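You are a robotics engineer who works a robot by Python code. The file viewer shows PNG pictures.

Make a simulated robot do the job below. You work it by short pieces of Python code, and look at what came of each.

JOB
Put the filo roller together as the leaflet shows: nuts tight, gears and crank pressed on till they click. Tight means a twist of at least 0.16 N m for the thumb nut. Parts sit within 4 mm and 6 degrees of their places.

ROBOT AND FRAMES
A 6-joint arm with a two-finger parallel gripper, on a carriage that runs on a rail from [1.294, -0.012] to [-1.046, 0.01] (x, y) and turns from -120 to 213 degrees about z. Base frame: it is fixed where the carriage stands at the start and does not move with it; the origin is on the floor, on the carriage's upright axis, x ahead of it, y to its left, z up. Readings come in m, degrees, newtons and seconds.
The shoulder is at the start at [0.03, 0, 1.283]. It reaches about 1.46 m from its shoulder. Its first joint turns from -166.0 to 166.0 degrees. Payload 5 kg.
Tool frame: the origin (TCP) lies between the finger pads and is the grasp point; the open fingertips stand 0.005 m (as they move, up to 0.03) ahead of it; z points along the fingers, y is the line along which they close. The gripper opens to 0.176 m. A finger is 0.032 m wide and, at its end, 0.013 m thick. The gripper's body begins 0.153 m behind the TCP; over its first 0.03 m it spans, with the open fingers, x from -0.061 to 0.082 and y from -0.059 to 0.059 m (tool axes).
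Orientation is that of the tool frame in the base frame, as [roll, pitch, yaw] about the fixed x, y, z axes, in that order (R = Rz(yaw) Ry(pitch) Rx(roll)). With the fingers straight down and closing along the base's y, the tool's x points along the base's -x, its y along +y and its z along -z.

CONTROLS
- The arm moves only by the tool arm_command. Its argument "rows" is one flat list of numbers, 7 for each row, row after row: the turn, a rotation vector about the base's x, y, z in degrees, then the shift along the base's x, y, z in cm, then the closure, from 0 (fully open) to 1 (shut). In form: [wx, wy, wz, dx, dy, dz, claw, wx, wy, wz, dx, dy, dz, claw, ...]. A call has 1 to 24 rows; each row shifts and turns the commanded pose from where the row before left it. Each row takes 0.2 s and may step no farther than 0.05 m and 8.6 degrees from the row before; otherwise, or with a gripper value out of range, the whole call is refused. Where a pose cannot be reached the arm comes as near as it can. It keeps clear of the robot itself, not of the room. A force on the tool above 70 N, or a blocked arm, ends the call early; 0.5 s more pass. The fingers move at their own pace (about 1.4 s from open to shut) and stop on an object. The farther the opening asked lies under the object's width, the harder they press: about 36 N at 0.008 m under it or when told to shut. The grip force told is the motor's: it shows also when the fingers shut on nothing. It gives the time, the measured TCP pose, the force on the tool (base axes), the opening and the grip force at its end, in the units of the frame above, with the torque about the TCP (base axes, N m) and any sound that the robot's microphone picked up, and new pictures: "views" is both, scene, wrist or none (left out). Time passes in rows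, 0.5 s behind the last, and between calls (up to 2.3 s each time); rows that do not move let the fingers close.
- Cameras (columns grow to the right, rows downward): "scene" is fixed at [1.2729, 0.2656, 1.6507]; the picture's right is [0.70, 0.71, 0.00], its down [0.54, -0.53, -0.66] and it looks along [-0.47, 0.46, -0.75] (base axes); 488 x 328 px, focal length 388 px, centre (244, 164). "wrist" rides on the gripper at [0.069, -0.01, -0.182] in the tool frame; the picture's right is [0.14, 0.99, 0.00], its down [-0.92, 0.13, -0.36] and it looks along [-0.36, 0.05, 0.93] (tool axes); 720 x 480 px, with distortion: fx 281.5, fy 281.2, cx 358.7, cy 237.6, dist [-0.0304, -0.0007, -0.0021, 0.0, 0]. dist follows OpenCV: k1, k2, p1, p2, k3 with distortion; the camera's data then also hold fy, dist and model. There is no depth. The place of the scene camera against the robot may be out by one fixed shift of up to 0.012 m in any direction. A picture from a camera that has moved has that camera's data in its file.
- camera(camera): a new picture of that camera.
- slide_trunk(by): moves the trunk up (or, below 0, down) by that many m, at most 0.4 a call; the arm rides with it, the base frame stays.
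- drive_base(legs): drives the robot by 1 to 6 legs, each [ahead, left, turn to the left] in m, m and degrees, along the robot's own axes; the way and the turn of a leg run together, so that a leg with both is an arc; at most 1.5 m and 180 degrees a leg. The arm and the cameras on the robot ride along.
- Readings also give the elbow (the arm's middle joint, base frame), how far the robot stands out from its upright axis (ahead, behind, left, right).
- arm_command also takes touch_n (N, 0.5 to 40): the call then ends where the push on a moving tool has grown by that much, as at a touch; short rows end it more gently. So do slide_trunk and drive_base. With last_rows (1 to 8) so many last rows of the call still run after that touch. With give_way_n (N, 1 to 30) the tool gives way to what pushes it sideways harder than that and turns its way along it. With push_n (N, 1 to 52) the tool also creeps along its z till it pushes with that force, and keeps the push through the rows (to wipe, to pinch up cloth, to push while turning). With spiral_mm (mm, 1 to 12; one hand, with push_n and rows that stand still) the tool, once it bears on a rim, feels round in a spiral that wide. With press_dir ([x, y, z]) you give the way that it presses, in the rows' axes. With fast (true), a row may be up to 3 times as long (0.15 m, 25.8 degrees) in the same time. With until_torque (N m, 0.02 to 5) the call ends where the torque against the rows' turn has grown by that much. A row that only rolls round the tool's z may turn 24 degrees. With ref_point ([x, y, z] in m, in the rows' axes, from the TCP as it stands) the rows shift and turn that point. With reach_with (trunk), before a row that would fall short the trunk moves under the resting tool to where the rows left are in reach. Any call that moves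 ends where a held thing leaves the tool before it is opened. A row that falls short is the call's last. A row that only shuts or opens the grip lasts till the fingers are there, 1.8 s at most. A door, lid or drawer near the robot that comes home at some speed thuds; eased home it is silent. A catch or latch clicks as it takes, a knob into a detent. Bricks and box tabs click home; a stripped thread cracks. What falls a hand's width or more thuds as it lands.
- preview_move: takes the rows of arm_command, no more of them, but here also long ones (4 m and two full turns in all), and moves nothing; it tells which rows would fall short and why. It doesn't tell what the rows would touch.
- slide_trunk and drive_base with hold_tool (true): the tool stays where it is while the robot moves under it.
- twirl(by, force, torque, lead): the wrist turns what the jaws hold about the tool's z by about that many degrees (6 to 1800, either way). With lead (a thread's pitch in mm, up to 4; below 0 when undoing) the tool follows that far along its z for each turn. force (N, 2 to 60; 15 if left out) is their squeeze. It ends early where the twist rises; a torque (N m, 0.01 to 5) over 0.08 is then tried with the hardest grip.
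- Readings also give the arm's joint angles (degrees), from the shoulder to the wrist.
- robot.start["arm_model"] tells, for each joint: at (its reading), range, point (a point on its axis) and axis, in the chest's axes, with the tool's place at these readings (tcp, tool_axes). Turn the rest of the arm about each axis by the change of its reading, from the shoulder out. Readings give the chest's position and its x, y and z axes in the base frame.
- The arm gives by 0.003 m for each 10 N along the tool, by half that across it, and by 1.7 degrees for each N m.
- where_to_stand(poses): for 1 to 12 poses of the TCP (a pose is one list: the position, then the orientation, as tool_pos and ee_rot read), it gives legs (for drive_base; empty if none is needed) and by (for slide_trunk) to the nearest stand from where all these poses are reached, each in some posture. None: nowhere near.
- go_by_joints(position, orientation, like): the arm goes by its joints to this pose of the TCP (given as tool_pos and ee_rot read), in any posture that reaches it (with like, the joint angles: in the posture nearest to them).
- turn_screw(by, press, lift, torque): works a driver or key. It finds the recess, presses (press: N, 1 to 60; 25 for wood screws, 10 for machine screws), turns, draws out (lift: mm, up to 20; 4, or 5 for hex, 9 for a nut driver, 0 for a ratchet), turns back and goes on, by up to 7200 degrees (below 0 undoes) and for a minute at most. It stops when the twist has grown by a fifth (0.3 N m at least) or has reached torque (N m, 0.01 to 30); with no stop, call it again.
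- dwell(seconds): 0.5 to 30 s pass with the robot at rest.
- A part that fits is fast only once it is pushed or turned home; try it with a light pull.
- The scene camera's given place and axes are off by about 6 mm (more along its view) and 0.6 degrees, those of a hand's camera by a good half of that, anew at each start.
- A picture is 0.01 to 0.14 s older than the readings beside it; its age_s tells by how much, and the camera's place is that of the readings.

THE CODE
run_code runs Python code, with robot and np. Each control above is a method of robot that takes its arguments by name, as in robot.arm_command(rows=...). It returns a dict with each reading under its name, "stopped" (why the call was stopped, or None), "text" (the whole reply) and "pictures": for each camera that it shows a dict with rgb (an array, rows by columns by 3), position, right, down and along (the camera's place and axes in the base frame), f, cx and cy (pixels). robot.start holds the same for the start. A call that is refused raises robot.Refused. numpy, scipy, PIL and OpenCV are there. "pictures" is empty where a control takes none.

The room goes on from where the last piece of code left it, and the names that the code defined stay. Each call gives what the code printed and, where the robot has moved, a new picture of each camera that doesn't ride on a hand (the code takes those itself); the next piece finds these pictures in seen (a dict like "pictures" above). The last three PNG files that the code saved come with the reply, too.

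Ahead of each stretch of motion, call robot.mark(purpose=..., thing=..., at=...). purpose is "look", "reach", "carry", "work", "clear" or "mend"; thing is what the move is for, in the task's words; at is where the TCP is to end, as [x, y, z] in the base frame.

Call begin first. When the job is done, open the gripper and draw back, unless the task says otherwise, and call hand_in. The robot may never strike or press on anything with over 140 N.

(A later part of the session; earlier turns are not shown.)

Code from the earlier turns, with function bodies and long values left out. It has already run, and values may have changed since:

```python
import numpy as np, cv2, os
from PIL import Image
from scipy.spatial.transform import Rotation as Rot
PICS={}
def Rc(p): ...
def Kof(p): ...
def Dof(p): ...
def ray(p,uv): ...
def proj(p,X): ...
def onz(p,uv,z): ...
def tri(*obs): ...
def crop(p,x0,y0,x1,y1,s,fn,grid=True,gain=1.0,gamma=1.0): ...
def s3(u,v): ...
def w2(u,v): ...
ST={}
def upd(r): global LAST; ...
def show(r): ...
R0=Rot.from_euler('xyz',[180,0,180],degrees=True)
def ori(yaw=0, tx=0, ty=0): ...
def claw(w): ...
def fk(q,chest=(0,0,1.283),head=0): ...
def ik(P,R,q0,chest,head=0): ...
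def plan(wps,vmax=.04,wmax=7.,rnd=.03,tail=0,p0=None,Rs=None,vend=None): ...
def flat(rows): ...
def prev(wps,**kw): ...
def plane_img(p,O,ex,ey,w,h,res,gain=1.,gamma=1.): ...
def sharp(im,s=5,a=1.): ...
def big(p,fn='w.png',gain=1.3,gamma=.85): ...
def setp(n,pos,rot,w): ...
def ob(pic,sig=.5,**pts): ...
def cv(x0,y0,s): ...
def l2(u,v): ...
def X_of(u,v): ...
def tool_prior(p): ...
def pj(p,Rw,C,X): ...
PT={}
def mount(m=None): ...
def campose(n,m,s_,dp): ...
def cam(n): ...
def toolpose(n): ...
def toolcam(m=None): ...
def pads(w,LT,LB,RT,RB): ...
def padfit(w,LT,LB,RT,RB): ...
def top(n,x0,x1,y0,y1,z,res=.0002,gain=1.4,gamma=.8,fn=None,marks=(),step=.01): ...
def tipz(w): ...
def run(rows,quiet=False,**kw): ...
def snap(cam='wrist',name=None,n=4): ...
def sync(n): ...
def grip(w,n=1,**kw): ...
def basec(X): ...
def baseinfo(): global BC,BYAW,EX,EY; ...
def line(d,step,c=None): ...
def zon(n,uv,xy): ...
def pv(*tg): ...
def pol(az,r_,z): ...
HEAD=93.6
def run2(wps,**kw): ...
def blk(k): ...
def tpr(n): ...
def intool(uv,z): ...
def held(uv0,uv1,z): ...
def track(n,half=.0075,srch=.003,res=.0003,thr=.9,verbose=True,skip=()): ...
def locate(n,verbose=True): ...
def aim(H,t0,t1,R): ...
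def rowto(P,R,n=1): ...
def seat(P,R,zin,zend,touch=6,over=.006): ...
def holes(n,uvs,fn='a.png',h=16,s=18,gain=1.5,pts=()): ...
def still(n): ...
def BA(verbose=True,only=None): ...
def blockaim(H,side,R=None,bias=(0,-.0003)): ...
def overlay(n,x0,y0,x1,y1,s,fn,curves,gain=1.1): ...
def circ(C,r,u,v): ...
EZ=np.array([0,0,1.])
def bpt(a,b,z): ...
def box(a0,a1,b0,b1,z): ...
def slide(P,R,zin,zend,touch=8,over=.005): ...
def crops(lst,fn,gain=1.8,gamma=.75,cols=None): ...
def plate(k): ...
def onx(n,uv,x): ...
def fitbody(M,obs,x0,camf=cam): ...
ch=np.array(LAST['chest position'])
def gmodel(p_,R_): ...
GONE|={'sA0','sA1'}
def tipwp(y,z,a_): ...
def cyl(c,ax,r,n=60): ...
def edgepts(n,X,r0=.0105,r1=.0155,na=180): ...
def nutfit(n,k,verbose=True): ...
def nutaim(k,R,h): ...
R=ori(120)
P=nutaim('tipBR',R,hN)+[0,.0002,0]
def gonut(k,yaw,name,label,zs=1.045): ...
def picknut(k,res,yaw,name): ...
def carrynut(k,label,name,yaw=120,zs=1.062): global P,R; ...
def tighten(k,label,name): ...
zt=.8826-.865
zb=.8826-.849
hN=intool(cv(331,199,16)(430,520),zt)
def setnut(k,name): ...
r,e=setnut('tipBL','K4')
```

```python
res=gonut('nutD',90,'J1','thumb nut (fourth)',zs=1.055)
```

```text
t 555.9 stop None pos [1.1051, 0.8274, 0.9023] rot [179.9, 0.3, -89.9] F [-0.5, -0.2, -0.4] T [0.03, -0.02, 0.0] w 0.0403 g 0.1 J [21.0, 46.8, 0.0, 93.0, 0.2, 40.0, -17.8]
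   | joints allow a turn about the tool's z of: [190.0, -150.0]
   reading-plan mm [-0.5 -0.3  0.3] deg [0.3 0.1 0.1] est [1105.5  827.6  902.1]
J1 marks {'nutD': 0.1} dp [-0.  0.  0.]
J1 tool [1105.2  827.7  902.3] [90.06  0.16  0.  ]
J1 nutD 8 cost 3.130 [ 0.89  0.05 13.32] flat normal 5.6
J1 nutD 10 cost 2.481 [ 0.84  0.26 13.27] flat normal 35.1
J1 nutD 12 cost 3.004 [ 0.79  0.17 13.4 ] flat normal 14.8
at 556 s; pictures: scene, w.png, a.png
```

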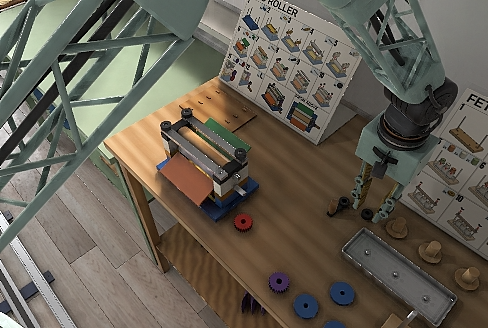

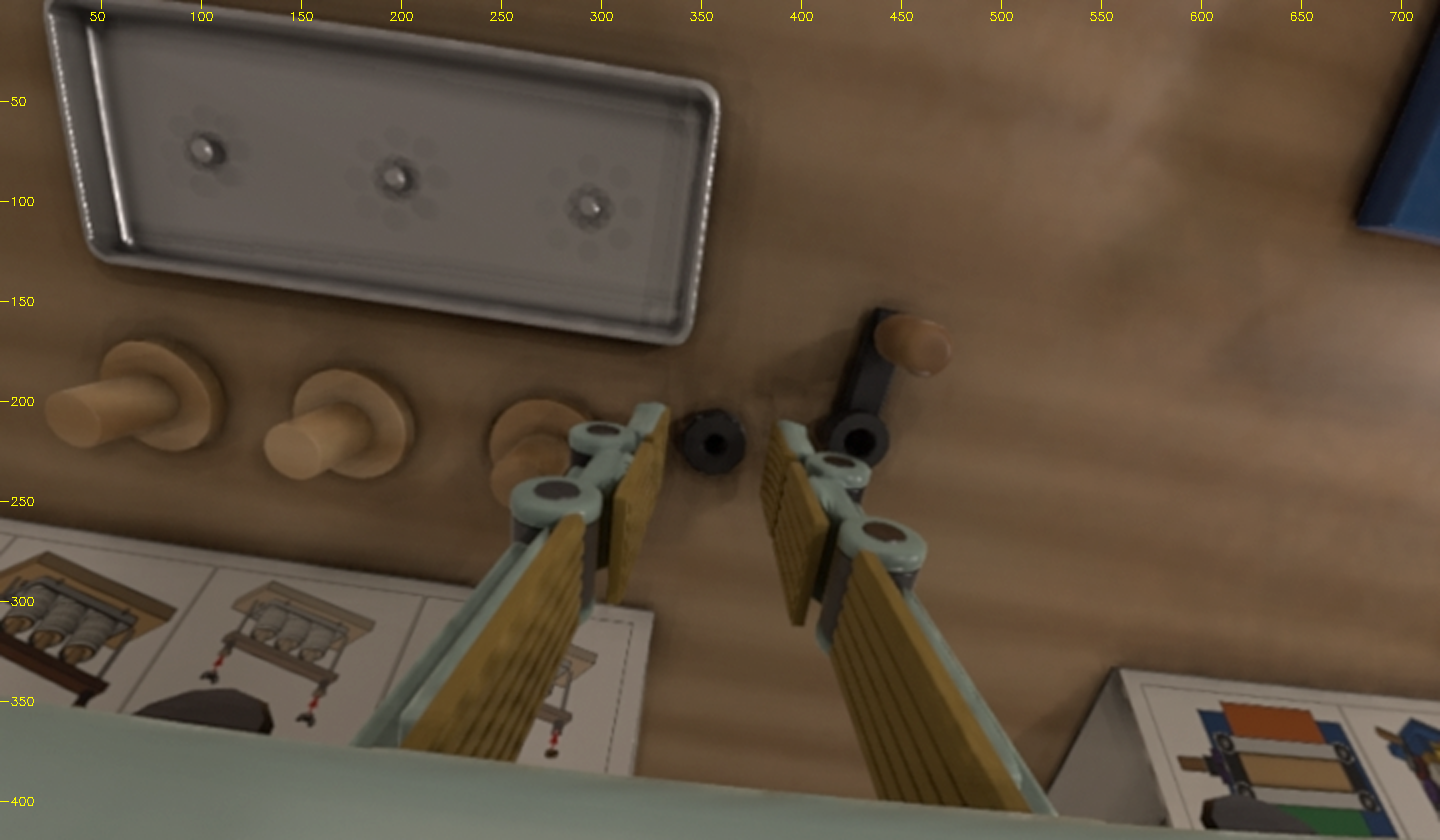

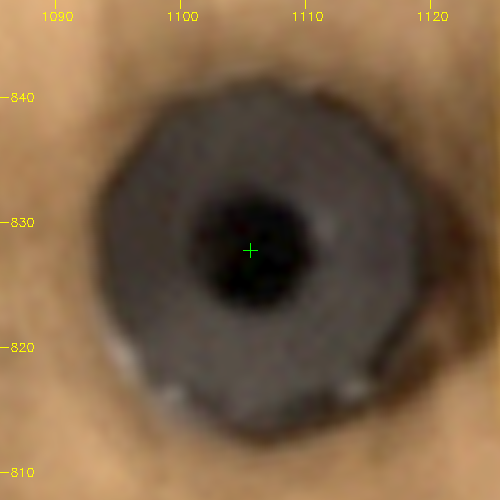

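```python
res[10].x[:2]=[.0003,.0002]
picknut('nutD',res,89.5,'J2')
crop(PICS['J2'],400,130,520,260,7,'b.png',True,3,.8)
```

```text
None [-0.1, 0.1, 0.6]
t 558.1 stop None pos [1.1056, 0.828, 0.8826] rot [-179.7, 0.2, -90.6] F [0.1, -0.4, -0.2] T [0.02, 0.0, -0.01] w 0.0277 g 35.5 J [20.9, 48.1, 0.0, 93.2, -0.2, 38.5, -16.6]
   | mean force: [-0.19, -0.44, -0.09]
   | joints allow a turn about the tool's z of: [190.0, -150.0]
   reading-plan mm [-0.2  0.   0.3] deg [ 0.1  -0.3  -0.13] est [1105.7  828.   882.4]
J2 tool [1105.6  828.4  882.1] [ 8.938e+01  9.000e-02 -8.000e-02]
at 558 s; pictures: scene, a.png, b.png
```

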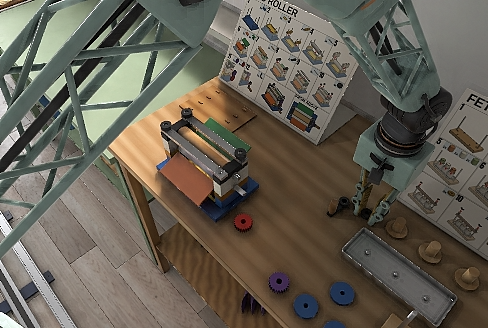

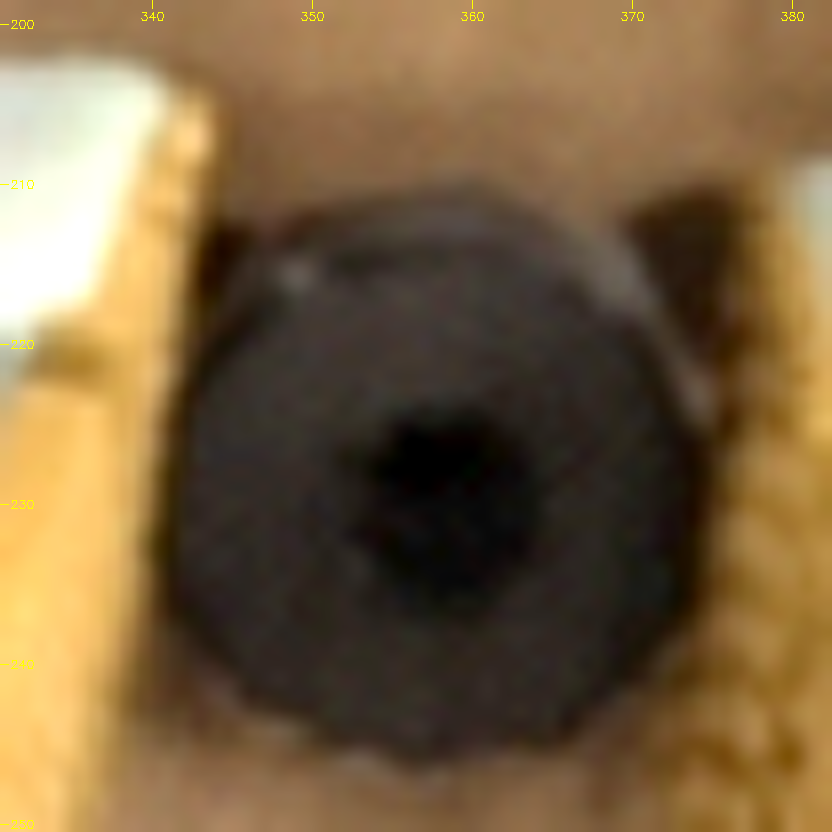

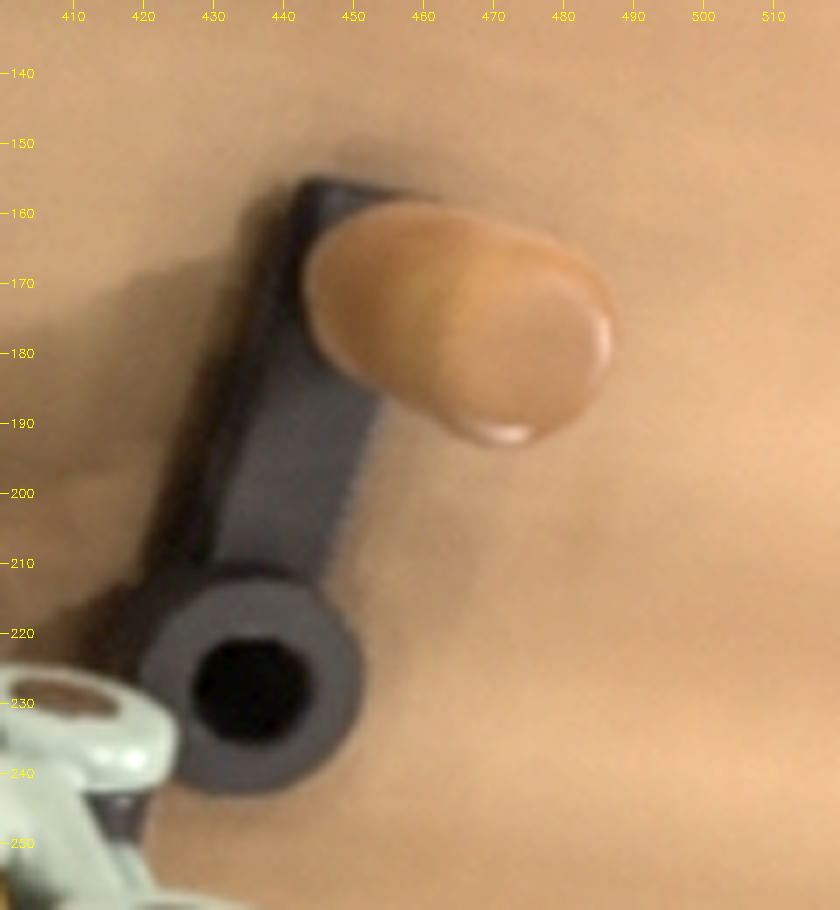

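```python
zt=.8822-.865;zb=.8822-.849
hN=intool(cv(331,199,16)(434,506),zt);print(hN*1e3)
carrynut('tipFR','thumb nut (fourth)','J3',yaw=120)
ks=('tipFL','tipBL','tipBR')
holes('J3',[tuple(proj(cam('J3'),PT[k])) for k in ks],gain=2.,h=16,s=13,pts=[PT[k] for k in ks],fn='b.png');print([proj(cam('J3'),PT[k]) for k in ks])
```

```text
[ 0.23505723 -0.07707231 17.2       ]
t 561.9 stop None pos [0.842, 0.5992, 1.0382] rot [180.0, -0.3, -60.3] F [-0.2, 0.4, -0.2] T [0.03, 0.0, 0.01] w 0.0275 g 35.3 J [2.5, 21.6, 0.0, 125.0, -0.3, 33.6, -28.5]
   | joints allow a turn about the tool's z of: [200.0, -140.0]
   reading-plan mm [-1.6  0.9 -2.2] deg [-0.26 -0.15 -0.3 ] est [ 843.2  598.5 1039.9]
J3 marks {'purple': 0.6, 'red': 0.1} dp [-0.1 -0.4 -0.1]
J3 tool [ 842.9  598.8 1039.4] [ 1.1979e+02 -1.7000e-01 -1.1000e-01]
[0.84364134 0.59829816 0.        ]
[array([509.3568517 , 331.10952358]), array([463.88670632, 369.83586487]), array([315.10092929, 274.13988515])]
at 562 s; pictures: scene, w.png, a.png, b.png
```

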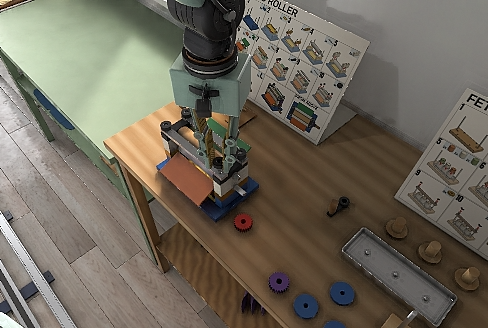

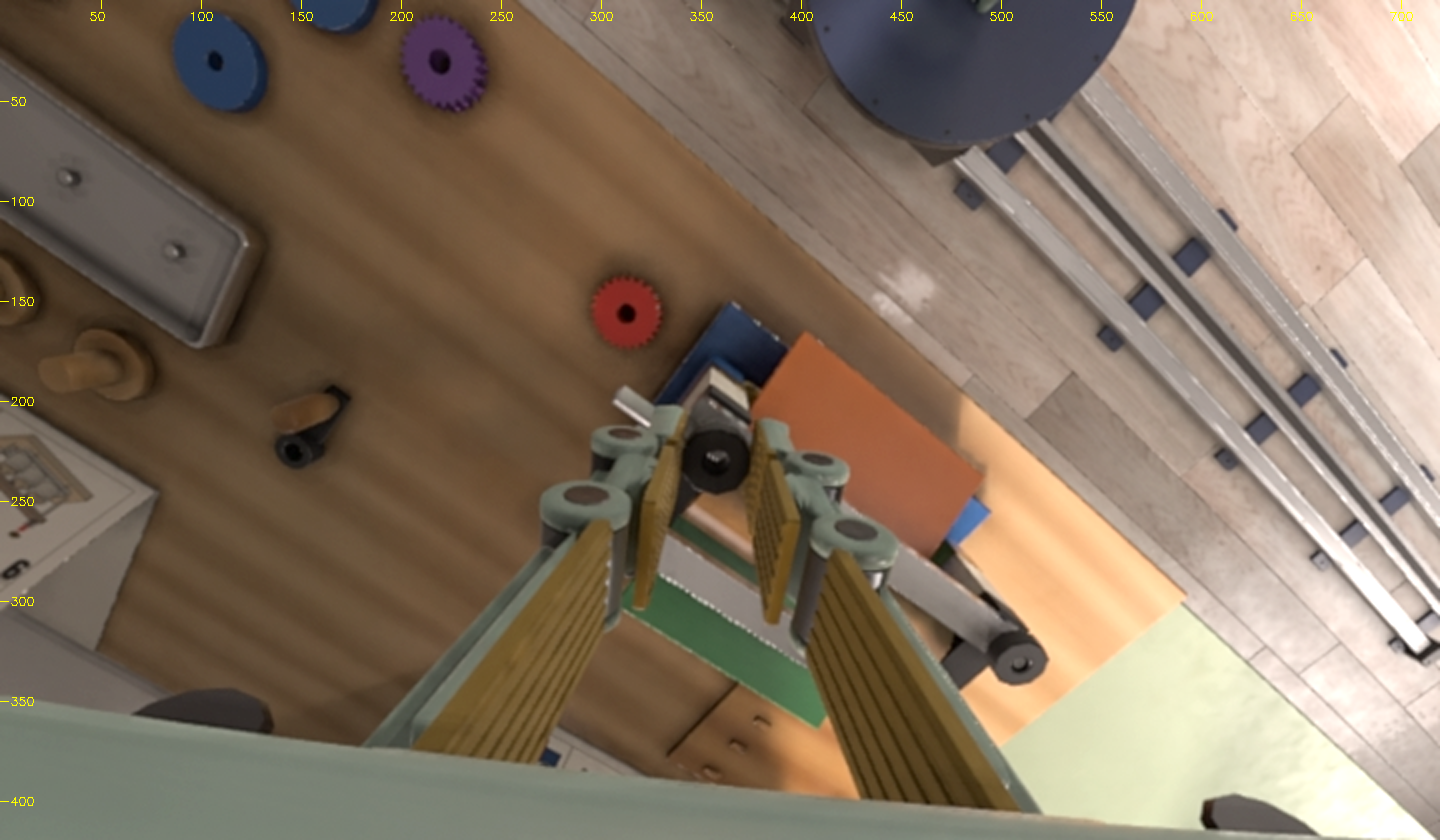

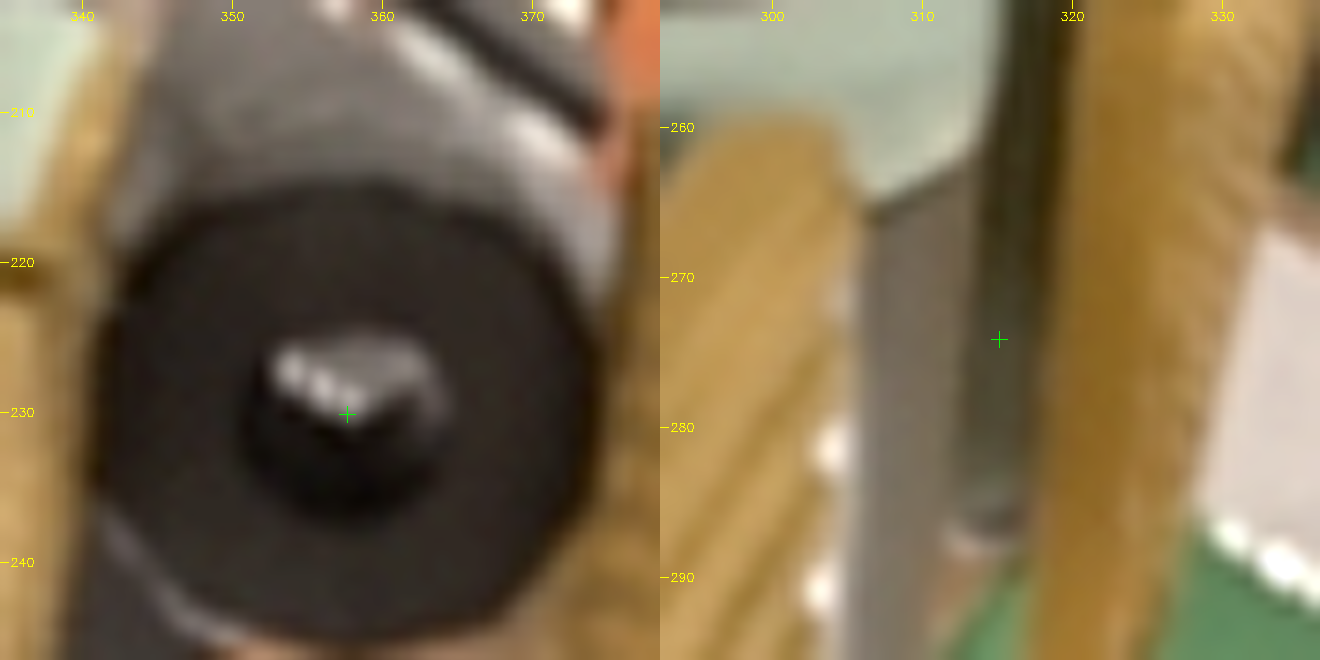

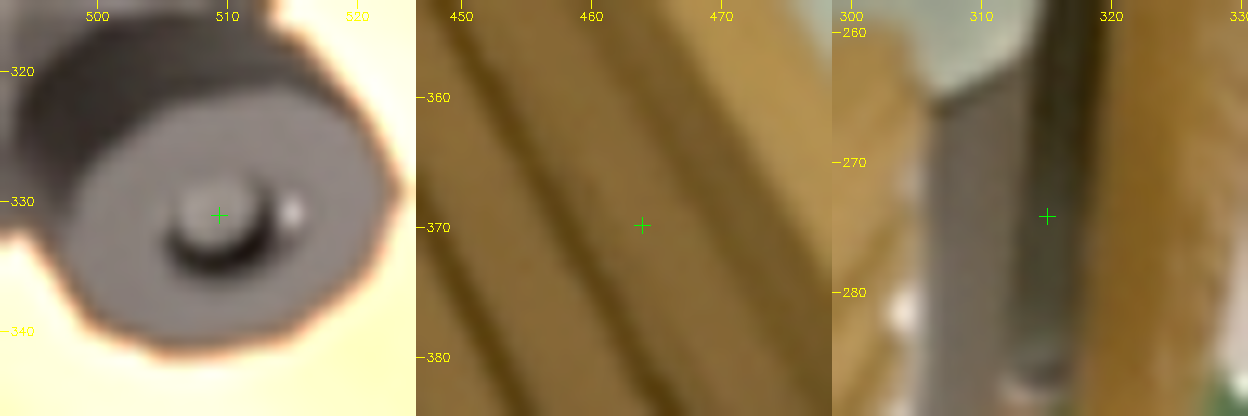

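```python
r,e=setnut('tipFR','J4')
if r['stopped'] and .9875<ST['p'][2]-zb<.993 and np.hypot(*e[:2])<.0012: tighten('tipFR','thumb nut (fourth)','J5')
```

```text
t 564.3 stop stopped in row 9: the force on the tool changed by as much as was asked; the commanded pose now lies on the row's line, as far along as the tool got pos [0.8435, 0.5984, 1.0235] rot [179.9, 0.2, -59.7] F [0.7, -0.1, -0.9] T [-0.04, 0.02, 0.01] w 0.0275 g 35.5 J [2.8, 22.7, 0.0, 126.1, 0.3, 31.0, -29.8]
   | joints allow a turn about the tool's z of: [200.0, -140.0]
   | stopped in row 9: the force on the tool changed by as much as was asked; the commanded pose now lies on the row's line, as far along as the tool got
   reading-plan mm [-0.1  0.1  5.1] deg [0.12 0.19 0.3 ] est [ 843.5  598.4 1023.5]
J4 marks {'purple': 0.5, 'red': 0.1} dp [-0.3 -0.2 -0.2]
J4 tool [ 843.7  598.  1023.4] [1.202e+02 9.000e-02 2.100e-01]
nut bottom 0.9902130640294772 axis off [-0.12811329  0.09670181 22.21566978]
time: 635.9
tool_pos: [0.8438, 0.5979, 1.0189]
ee_rot: [179.7, 0.6, -71.4]
contact_force: [0.7, -0.1, -0.2]
mean force: [0.21, -0.13, -0.11]
torque: [-0.01, 0.01, 0.02]
width: 0.0419
grip_force: 0.1
joint angles: [3.0, 23.0, 0.0, 126.5, 1.0, 30.0, -19.0]
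elbow: [0.8509, 0.3174, 1.7348]
trunk travel left (down, up): [-0.12, 0.23]
robot x, y, heading: [0.8521, -0.004, 93.7]
stands out: [0.667, 0.247, 2.133, 0.679]
chest position: [0.8537, -0.0079, 1.1541]
chest axes: [[-0.0612, 0.9981, 0.0], [-0.9981, -0.0612, 0.0], [0.0, 0.0, 1.0]]
fingers rolled: 1085.0
strokes: 9
stopped: the twist at the wrist rose to the torque asked for
J5 marks {'purple': 0.5, 'red': 0.1} dp [-0.2  0.  -0.1]
J5 tool [ 843.3  597.8 1018.5] [108.63   0.47   0.51]
at 636 s; pictures: scene, w.png, b.png
```

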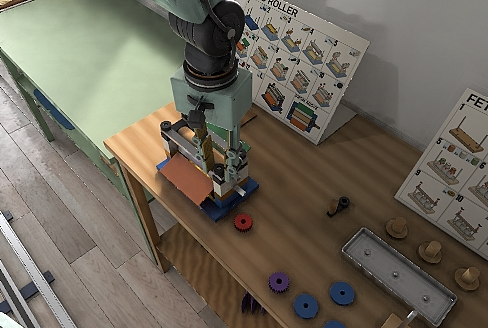

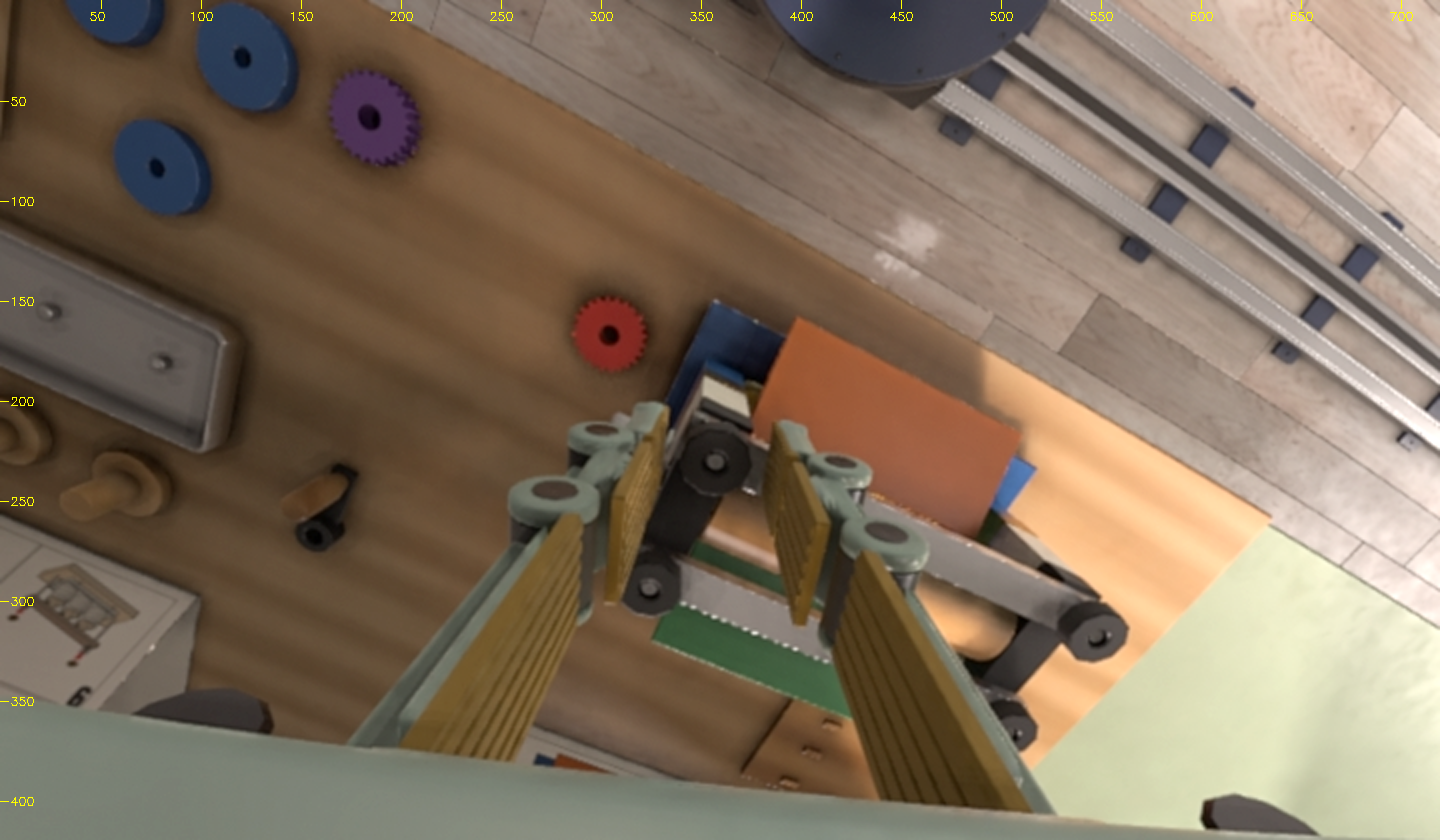

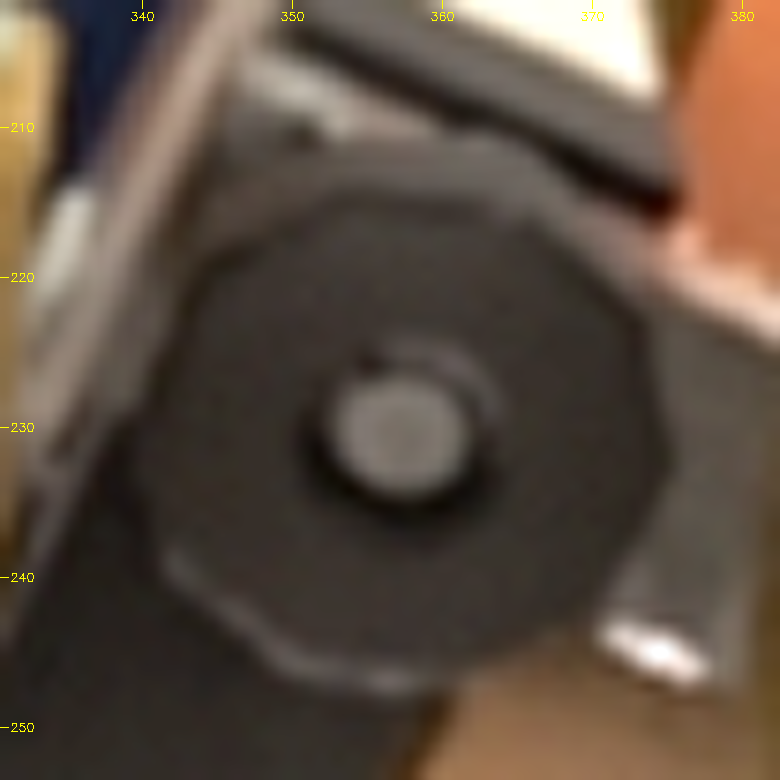

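```python
ims=[]
for k,n in[('red','N1'),('red','M1'),('purple','K2')]:
    X=PT[k];ims.append(top(n,X[0]-.028,X[0]+.028,X[1]-.028,X[1]+.028,X[2],res=.000125,gain=2.5,gamma=.8,marks=[X])[:448,:448])
Image.fromarray(np.hstack(ims)).save('a.png')
crops([('M1',530,135,700,225,8)],'b.png',gain=1.5,gamma=.8)
crops([('N1',310,105,410,190,7),('K1',510,325,620,420,6)],'c.png',gain=1.5,gamma=.8)
for j in robot.start['arm_model']['joints'] if 'joints' in robot.start['arm_model'] else [robot.start['arm_model']]: print(j)
print(ch,HEAD)
```

```text
{'at': [-42.26, 33.45, 0.0, 106.66, 0.0, 39.88, 42.26], 'range': [[-164.0, 164.0], [-84.0, 118.0], [0.0, 0.0], [2.0, 147.0], [-164.0, 164.0], [-115.0, 115.0], [-172.0, 172.0]], 'point': [[0.03, 0.0, -0.178], [0.03, 0.0, 0.0], [0.1095, 0.0723, 0.1626], [0.3228, 0.2661, 0.5172], [0.4198, 0.3542, 0.4305], [0.5716, 0.4922, 0.1851], [0.5716, 0.4922, 0.1151]], 'axis': [[0.0, 0.0, -1.0], [-0.6726, 0.74, 0.0], [0.0, 0.0, 0.0], [-0.6726, 0.74, 0.0], [0.4745, 0.4313, -0.7674], [-0.6726, 0.74, 0.0], [0.0001, 0.0, -1.0]], 'slides': [False, False, False, False, False, False, False], 'tcp': [0.5716, 0.4922, -0.1479], 'tool_axes': [[-1.0, -0.0001, -0.0001], [-0.0001, 1.0, 0.0], [0.0001, 0.0, -1.0]]}
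[ 0.8534 -0.0077  1.154 ] 93.6
at 636 s; pictures: a.png, b.png, c.png
```

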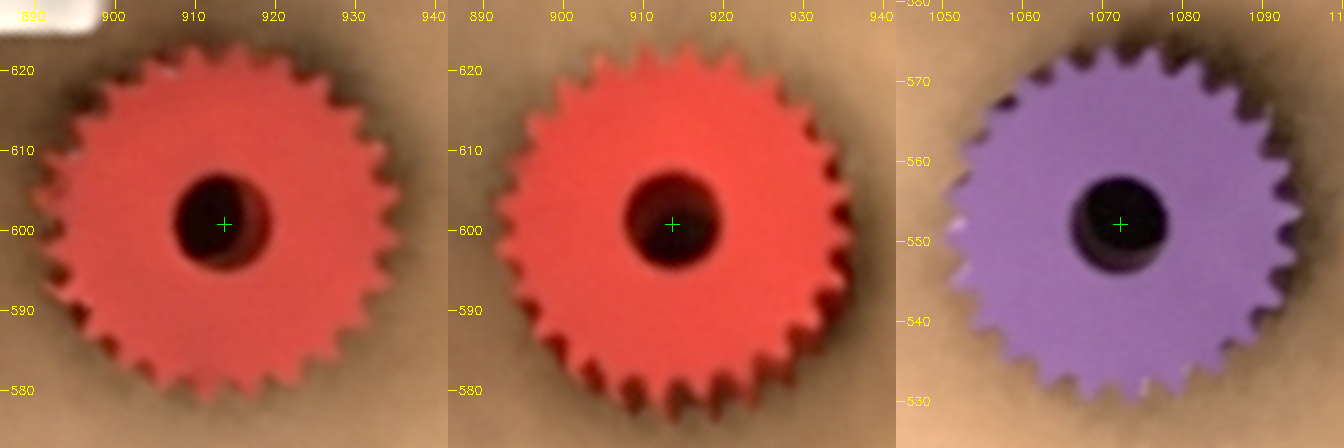

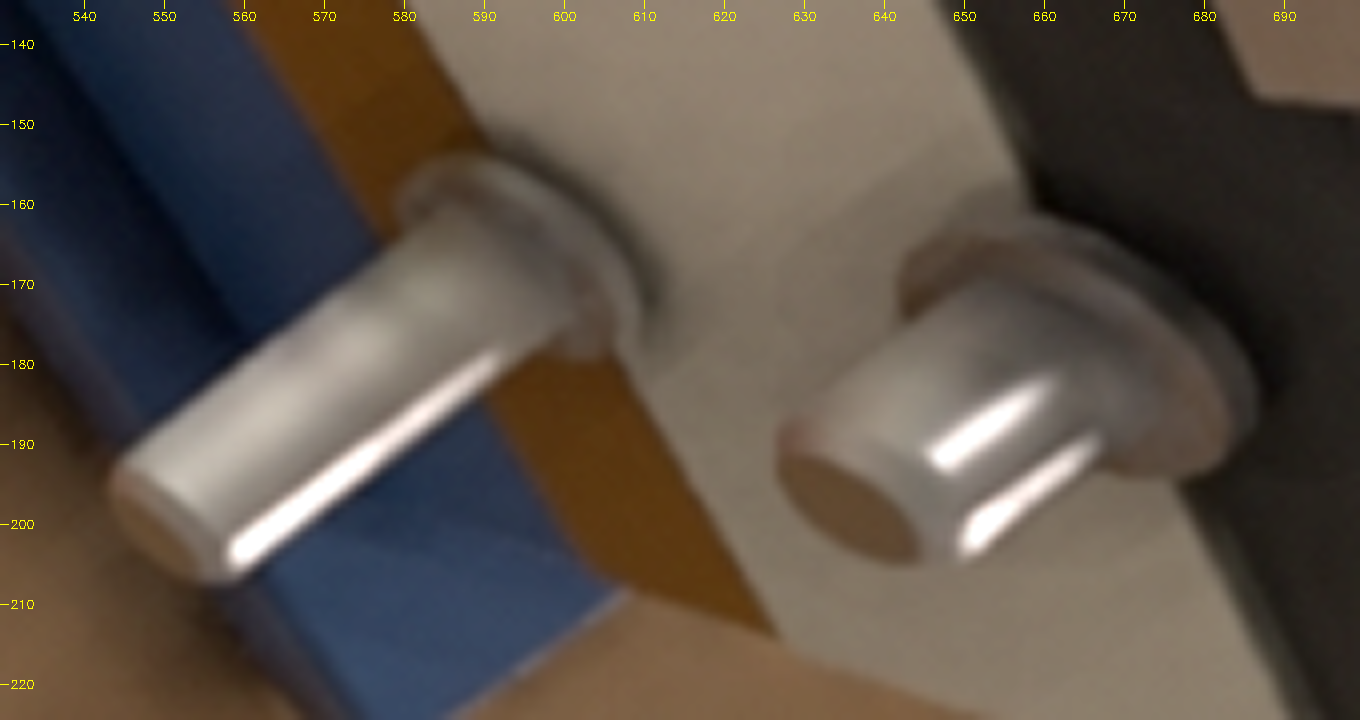

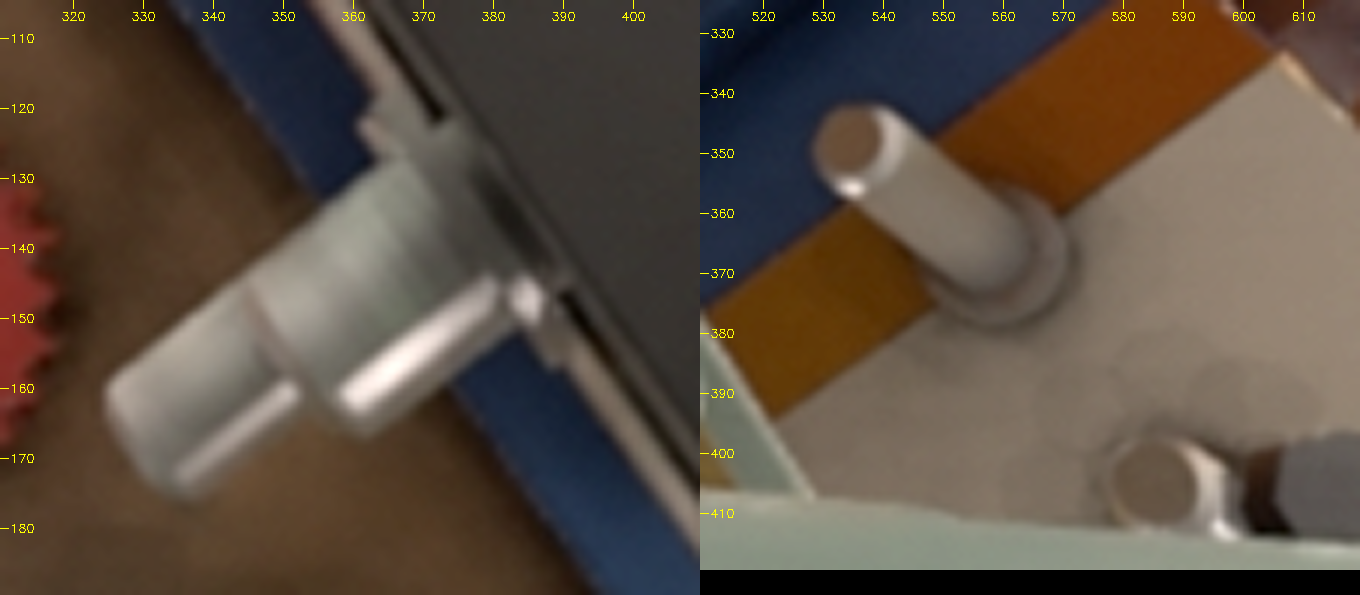

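```python
m=cv(530,135,8);k_=cv(510,325,6)
XL,e=tri((cam('M1'),m(155,528)),(cam('K1'),k_(850-700,141)));print(XL*1e3,e)
XU,e=tri((cam('M1'),m(848,507)),(cam('K1'),k_(1155-700,483)));print(XU*1e3,e)
for X in(XL,XU): print('in base axes',np.dot(X-BC,EX)*1e3,np.dot(X-BC,EY)*1e3)
def shaft(X,L,col=(0,255,0)):
    return [(circ(X,.0045,EY,EZ),col),(circ(X-EX*.0015,.006,EY,EZ),col),(circ(X-EX*L,.006,EY,EZ),col),(circ(X-EX*L,.009,EY,EZ),(255,255,0))]
cur=shaft(XL,.029)+shaft(XU,.013)
ims=[]
for n,b,s in[('M1',(530,135,700,225),8)]:
    overlay(n,*b,s,'a.png',cur,1.5)
ims=[]
for n,b,s in[('N1',(310,105,410,190),5),('K1',(510,325,620,410),5),('F1',(0,170,130,255),4)]:
    overlay(n,*b,s,'t.png',cur,1.5);ims.append(np.array(Image.open('t.png')))
os.remove('t.png');h=max(i.shape[0] for i in ims);Image.fromarray(np.hstack([np.pad(i,((0,h-i.shape[0]),(0,0),(0,0))) for i in ims])).save('b.png')
```

```text
[889.26974679 630.02044882 918.32424247] [0.2, 0.2]
[872.1062123  629.75512658 960.86707362] [0.4, 0.4]
in base axes 140.82832201973847 -0.17503191604077112
in base axes 123.6633368913806 -0.31855164421212373
at 636 s; pictures: a.png, b.png
```

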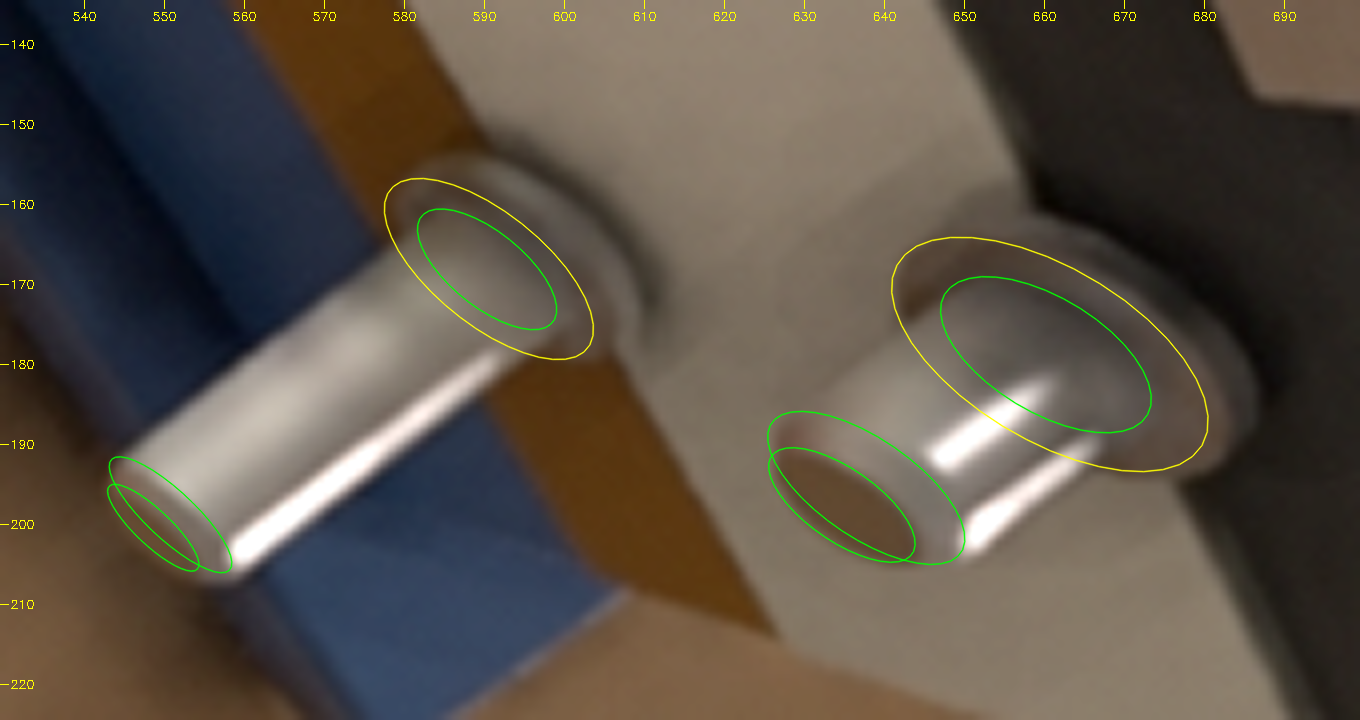

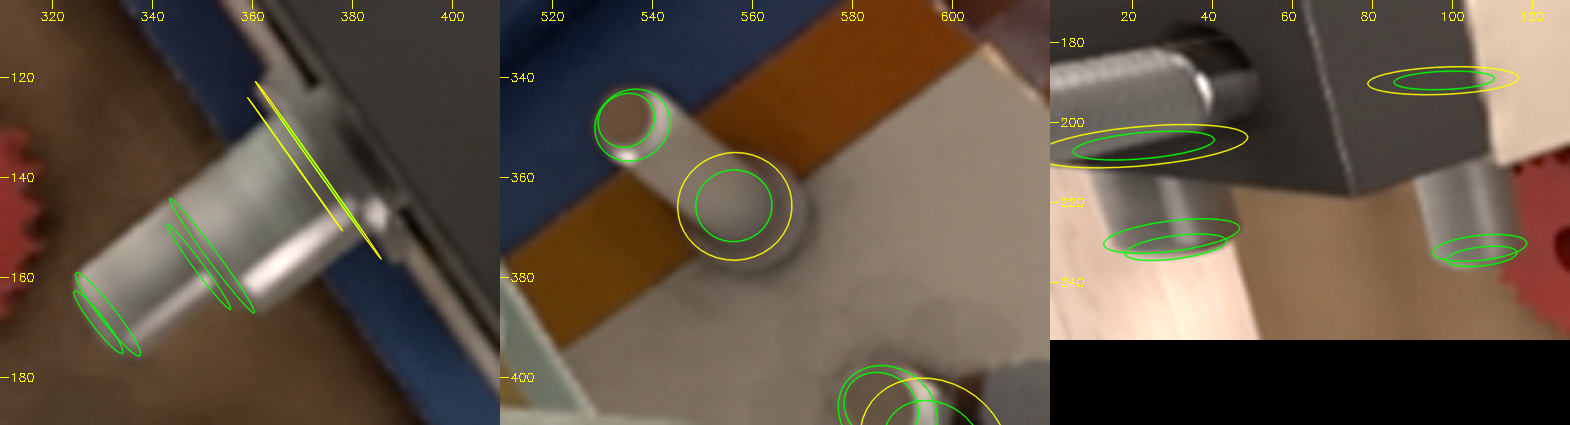

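```python
PT['shL']=XL.copy();PT['shU']=XU.copy();GONE.update(['shL','shU'])
print(BYAW)
def Rpick(yaw,al): return Rot.from_euler('z',yaw,degrees=True)*Rot.from_euler('y',-al,degrees=True)*R0
def Rplace(al,roll=0): return Rot.from_euler('z',BYAW,degrees=True)*Rot.from_euler('x',roll,degrees=True)*Rot.from_euler('y',90-al,degrees=True)*R0
def gtool(al,w,s=.005,gap=.0015):
    """centre of the part's lower face in the tool frame"""
    a=np.radians(al);A=np.array([np.sin(a),0,np.cos(a)]);B=np.array([-np.cos(a),0,np.sin(a)])
    return np.array([.016,0,tipz(w)])+A*gap+B*s,A
q0=np.array(LAST['joint angles'],float)
SC=np.array([1.2729,.2656,1.6507])
def dseg(p,a,b): t=np.clip(np.dot(p-a,b-a)/np.dot(b-a,b-a),0,1);return np.linalg.norm(p-a-t*(b-a))
for al in(20,25,30,40):
    g,A=gtool(al,.044)
    for nm,X,Rr,qi in[('pickR',np.r_[PT['red'][:2],.849],Rpick(125,al),q0),('pickP',np.r_[PT['purple'][:2],.849],Rpick(60,al),q0),('preL',XL+EX*.02,Rplace(al),[30,40,0,110,60,70,60]),('homeL',XL-EX*.031,Rplace(al),[30,40,0,110,60,70,60]),('homeU',XU-EX*.014,Rplace(al),[30,40,0,110,60,70,60]),('crank',np.r_[PT['crank'][:2],.849],Rpick(-90,al),[20,50,0,80,0,60,160])]:
        Pp=X-Rr.apply(g);q,e=ik(Pp,Rr,qi,ch,HEAD);pts=fk(q,ch,HEAD)[2]
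        print(al,nm,Pp.round(3),q,e,'elbow',pts[3].round(2),'wrist',pts[5].round(2),'cam dist %.2f'%min(dseg(SC,pts[1],pts[3]),dseg(SC,pts[3],pts[4]),dseg(SC,pts[4],pts[5])))
```

```text
0.4065855861584979
20 pickR [0.914 0.601 0.884] [ 18.3  35.    0.  139.2 -64.4 -16.8  15.5] 0.0 elbow [0.96 0.42 1.66] wrist [0.98 0.51 1.2 ] cam dist 0.35
20 pickP [1.072 0.552 0.884] [ 24.4  34.2   0.  144.1  10.  -18.4  -0.8] 0.0 elbow [0.99 0.4  1.67] wrist [1.02 0.45 1.2 ] cam dist 0.31
20 preL [0.944 0.63  0.919] [ 37.2  56.5   0.  108.3  52.5  78.9  12.7] 0.0 elbow [1.17 0.49 1.47] wrist [1.26 0.63 1.03] cam dist 0.31
20 homeL [0.893 0.63  0.919] [ 33.8  55.7   0.  112.1  56.3  76.5  10.8] 0.0 elbow [1.13 0.51 1.48] wrist [1.21 0.63 1.03] cam dist 0.32
20 homeU [0.893 0.63  0.961] [ 33.8  52.1   0.  112.9  55.8  78.1  13.2] 0.0 elbow [1.12 0.49 1.52] wrist [1.21 0.63 1.07] cam dist 0.30
20 crank [1.046 0.822 0.884] [ 15.6  55.3   0.   77.9  -4.5  66.4 170.5] 0.0 elbow [0.97 0.57 1.49] wrist [1.05 0.94 1.2 ] cam dist 0.45
25 pickR [0.915 0.598 0.884] [ 21.   35.9   0.  141.6 -57.1 -23.5   5.1] 0.0 elbow [0.98 0.42 1.65] wrist [1.   0.48 1.19] cam dist 0.33
25 pickP [1.071 0.549 0.884] [ 23.7  35.1   0.  147.    9.4 -26.5   0.6] 4.5 elbow [0.99 0.41 1.66] wrist [1.   0.43 1.19] cam dist 0.31
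25 preL [0.945 0.63  0.921] [ 36.5  53.9   0.  109.8  51.8  74.6  14.1] 0.0 elbow [1.15 0.49 1.5 ] wrist [1.25 0.63 1.06] cam dist 0.29
25 homeL [0.894 0.63  0.921] [ 33.   53.    0.  113.4  55.7  72.2  12.4] 0.0 elbow [1.12 0.5  1.51] wrist [1.2  0.63 1.06] cam dist 0.31
25 homeU [0.894 0.63  0.964] [ 33.   49.4   0.  114.   54.9  74.   14.9] 0.0 elbow [1.11 0.48 1.54] wrist [1.2  0.63 1.1 ] cam dist 0.29
25 crank [1.046 0.824 0.884] [ 15.3  58.2   0.   72.3  -5.1  74.1 170.8] 0.0 elbow [0.97 0.59 1.46] wrist [1.05 0.97 1.19] cam dist 0.46
30 pickR [0.917 0.596 0.884] [ 23.8  37.2   0.  143.7 -53.9 -30.6  -1.6] 0.0 elbow [1.   0.42 1.64] wrist [1.01 0.46 1.17] cam dist 0.31
30 pickP [1.069 0.547 0.884] [ 22.9  35.7   0.  147.   11.2 -29.3  -0.2] 25.0 elbow [0.99 0.41 1.66] wrist [1.   0.44 1.18] cam dist 0.32
30 preL [0.945 0.63  0.924] [ 35.6  51.2   0.  111.2  50.9  70.3  15.7] 0.0 elbow [1.13 0.48 1.53] wrist [1.23 0.63 1.09] cam dist 0.28
30 homeL [0.894 0.63  0.924] [ 32.1  50.4   0.  114.7  54.9  68.   14.1] 0.0 elbow [1.1  0.49 1.53] wrist [1.18 0.63 1.09] cam dist 0.30
30 homeU [0.894 0.63  0.967] [ 32.1  46.7   0.  115.1  53.9  69.8  16.9] 0.0 elbow [1.09 0.46 1.57] wrist [1.18 0.63 1.13] cam dist 0.28
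30 crank [1.046 0.827 0.884] [ 14.9  61.4   0.   66.4  -5.7  81.7 171. ] 0.0 elbow [0.97 0.6  1.43] wrist [1.05 0.99 1.17] cam dist 0.48
40 pickR [0.921 0.591 0.884] [ 29.6  41.5   0.  147.  -53.3 -44.5 -10.5] 1.0 elbow [1.05 0.44 1.61] wrist [1.04 0.42 1.14] cam dist 0.28
40 pickP [1.066 0.542 0.884] [ 20.7  37.6   0.  147.   15.6 -36.2  -1.4] 65.1 elbow [0.98 0.44 1.64] wrist [0.98 0.44 1.17] cam dist 0.34
40 preL [0.944 0.63  0.93 ] [ 33.3  46.2   0.  113.9  48.8  61.7  19.5] 0.0 elbow [1.1  0.46 1.57] wrist [1.2  0.63 1.14] cam dist 0.27
40 homeL [0.893 0.63  0.93 ] [ 29.5  45.3   0.  117.2  53.   59.3  18.3] 0.0 elbow [1.07 0.47 1.58] wrist [1.15 0.63 1.14] cam dist 0.30
40 homeU [0.893 0.63  0.973] [ 29.5  41.7   0.  117.1  51.3  61.6  21.6] 0.0 elbow [1.05 0.44 1.61] wrist [1.15 0.63 1.19] cam dist 0.28
40 crank [1.046 0.833 0.884] [ 14.4  68.5   0.   53.6  -6.9  97.4 170.8] 0.0 elbow [0.97 0.63 1.35] wrist [1.05 1.05 1.14] cam dist 0.53
at 636 s; pictures: none, as the robot has not moved
```

```python
snap('scene','S15');crop(PICS['S15'],240,150,488,328,5,'a.png',True,1.6,.8)
for n in PICS:
    if n[0]=='S': continue
    c=cam(n);X=np.array([1.3,.62,.87]);uv=proj(c,X)
    if np.dot(X-c['position'],c['along'])>.05 and 30<uv[0]<690 and 30<uv[1]<340: print(n,uv.round(),c['position'].round(2))
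```

```text
O2 [357. 222.] [1.02 0.88 1.07]
at 636 s; pictures: a.png
```

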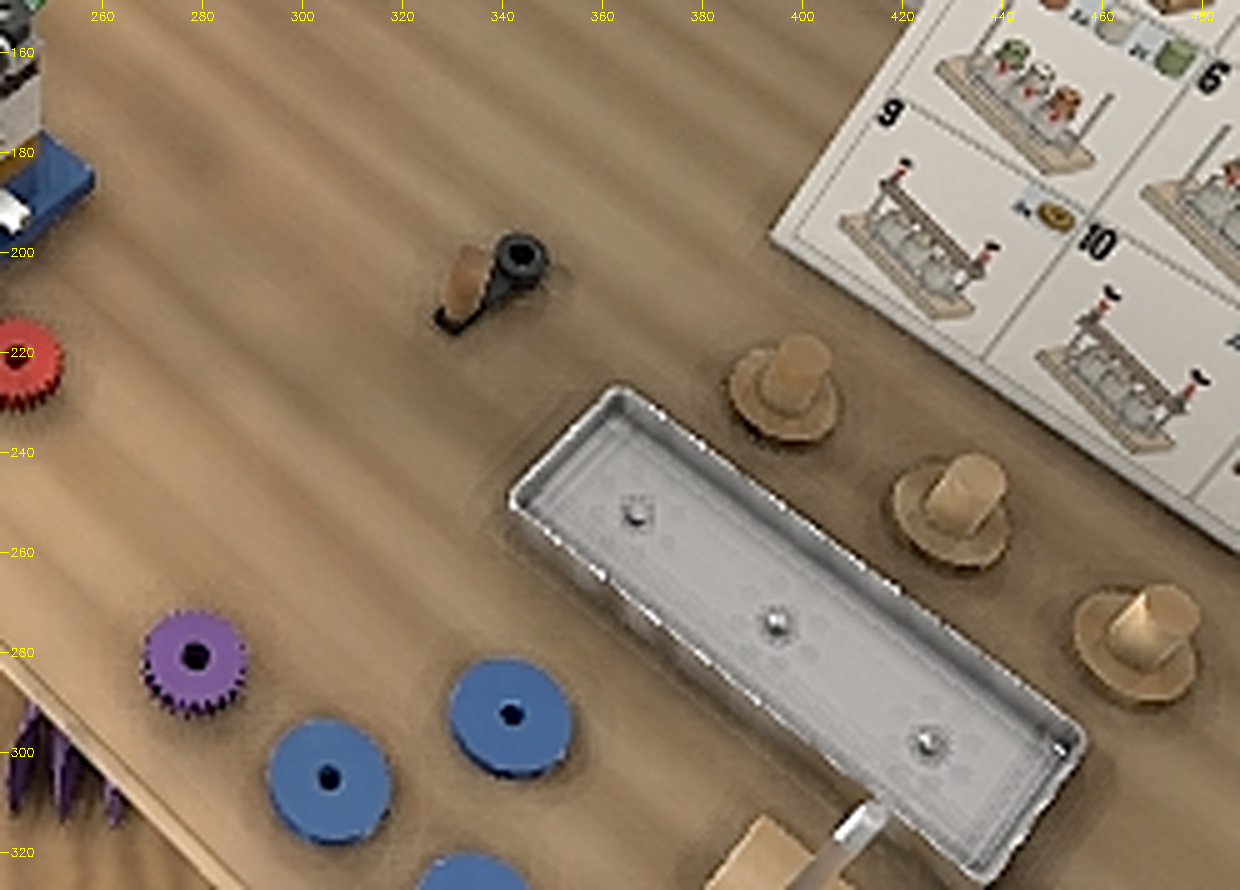

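```python
s=cv(240,150,5)
uvp=s(872,803);print(uvp)
for z in(.90,.95,1.0,1.03,1.06): print(z,onz(cam('S15'),uvp,z).round(3))
print('corner',[onz(cam('S15'),s(765,818),z).round(3) for z in(.865,.875,.89)])
names=[]
for n in PICS:
    if n[0]=='S': continue
    c=cam(n);X=np.array([1.26,.60,.93]);uv=proj(c,X)
    if np.dot(X-c['position'],c['along'])>.05 and -10<uv[0]<730 and -10<uv[1]<370: print(n,uv.round(),c['position'].round(2));names.append(n)
big(PICS['K2'],'a.png',1.6)
big(PICS['N1'],'b.png',1.6)
```

```text
(414.0, 310.2)
0.9 [1.303 0.68  0.9  ]
0.95 [1.301 0.652 0.95 ]
1.0 [1.298 0.624 1.   ]
1.03 [1.297 0.608 1.03 ]
1.06 [1.295 0.591 1.06 ]
corner [array([1.278, 0.664, 0.865]), array([1.278, 0.658, 0.875]), array([1.278, 0.651, 0.89 ])]
B2 [ 62. 203.] [0.48 0.5  1.12]
Wh1 [633. 252.] [0.54 0.49 1.09]
Wh6 [ -3. 116.] [0.85 0.56 1.25]
G4 [124.  25.] [0.99 0.7  1.11]
K3 [169.  21.] [0.7  0.6  1.23]
K4 [350. 216.] [0.7  0.6  1.21]
at 636 s; pictures: a.png, b.png
```

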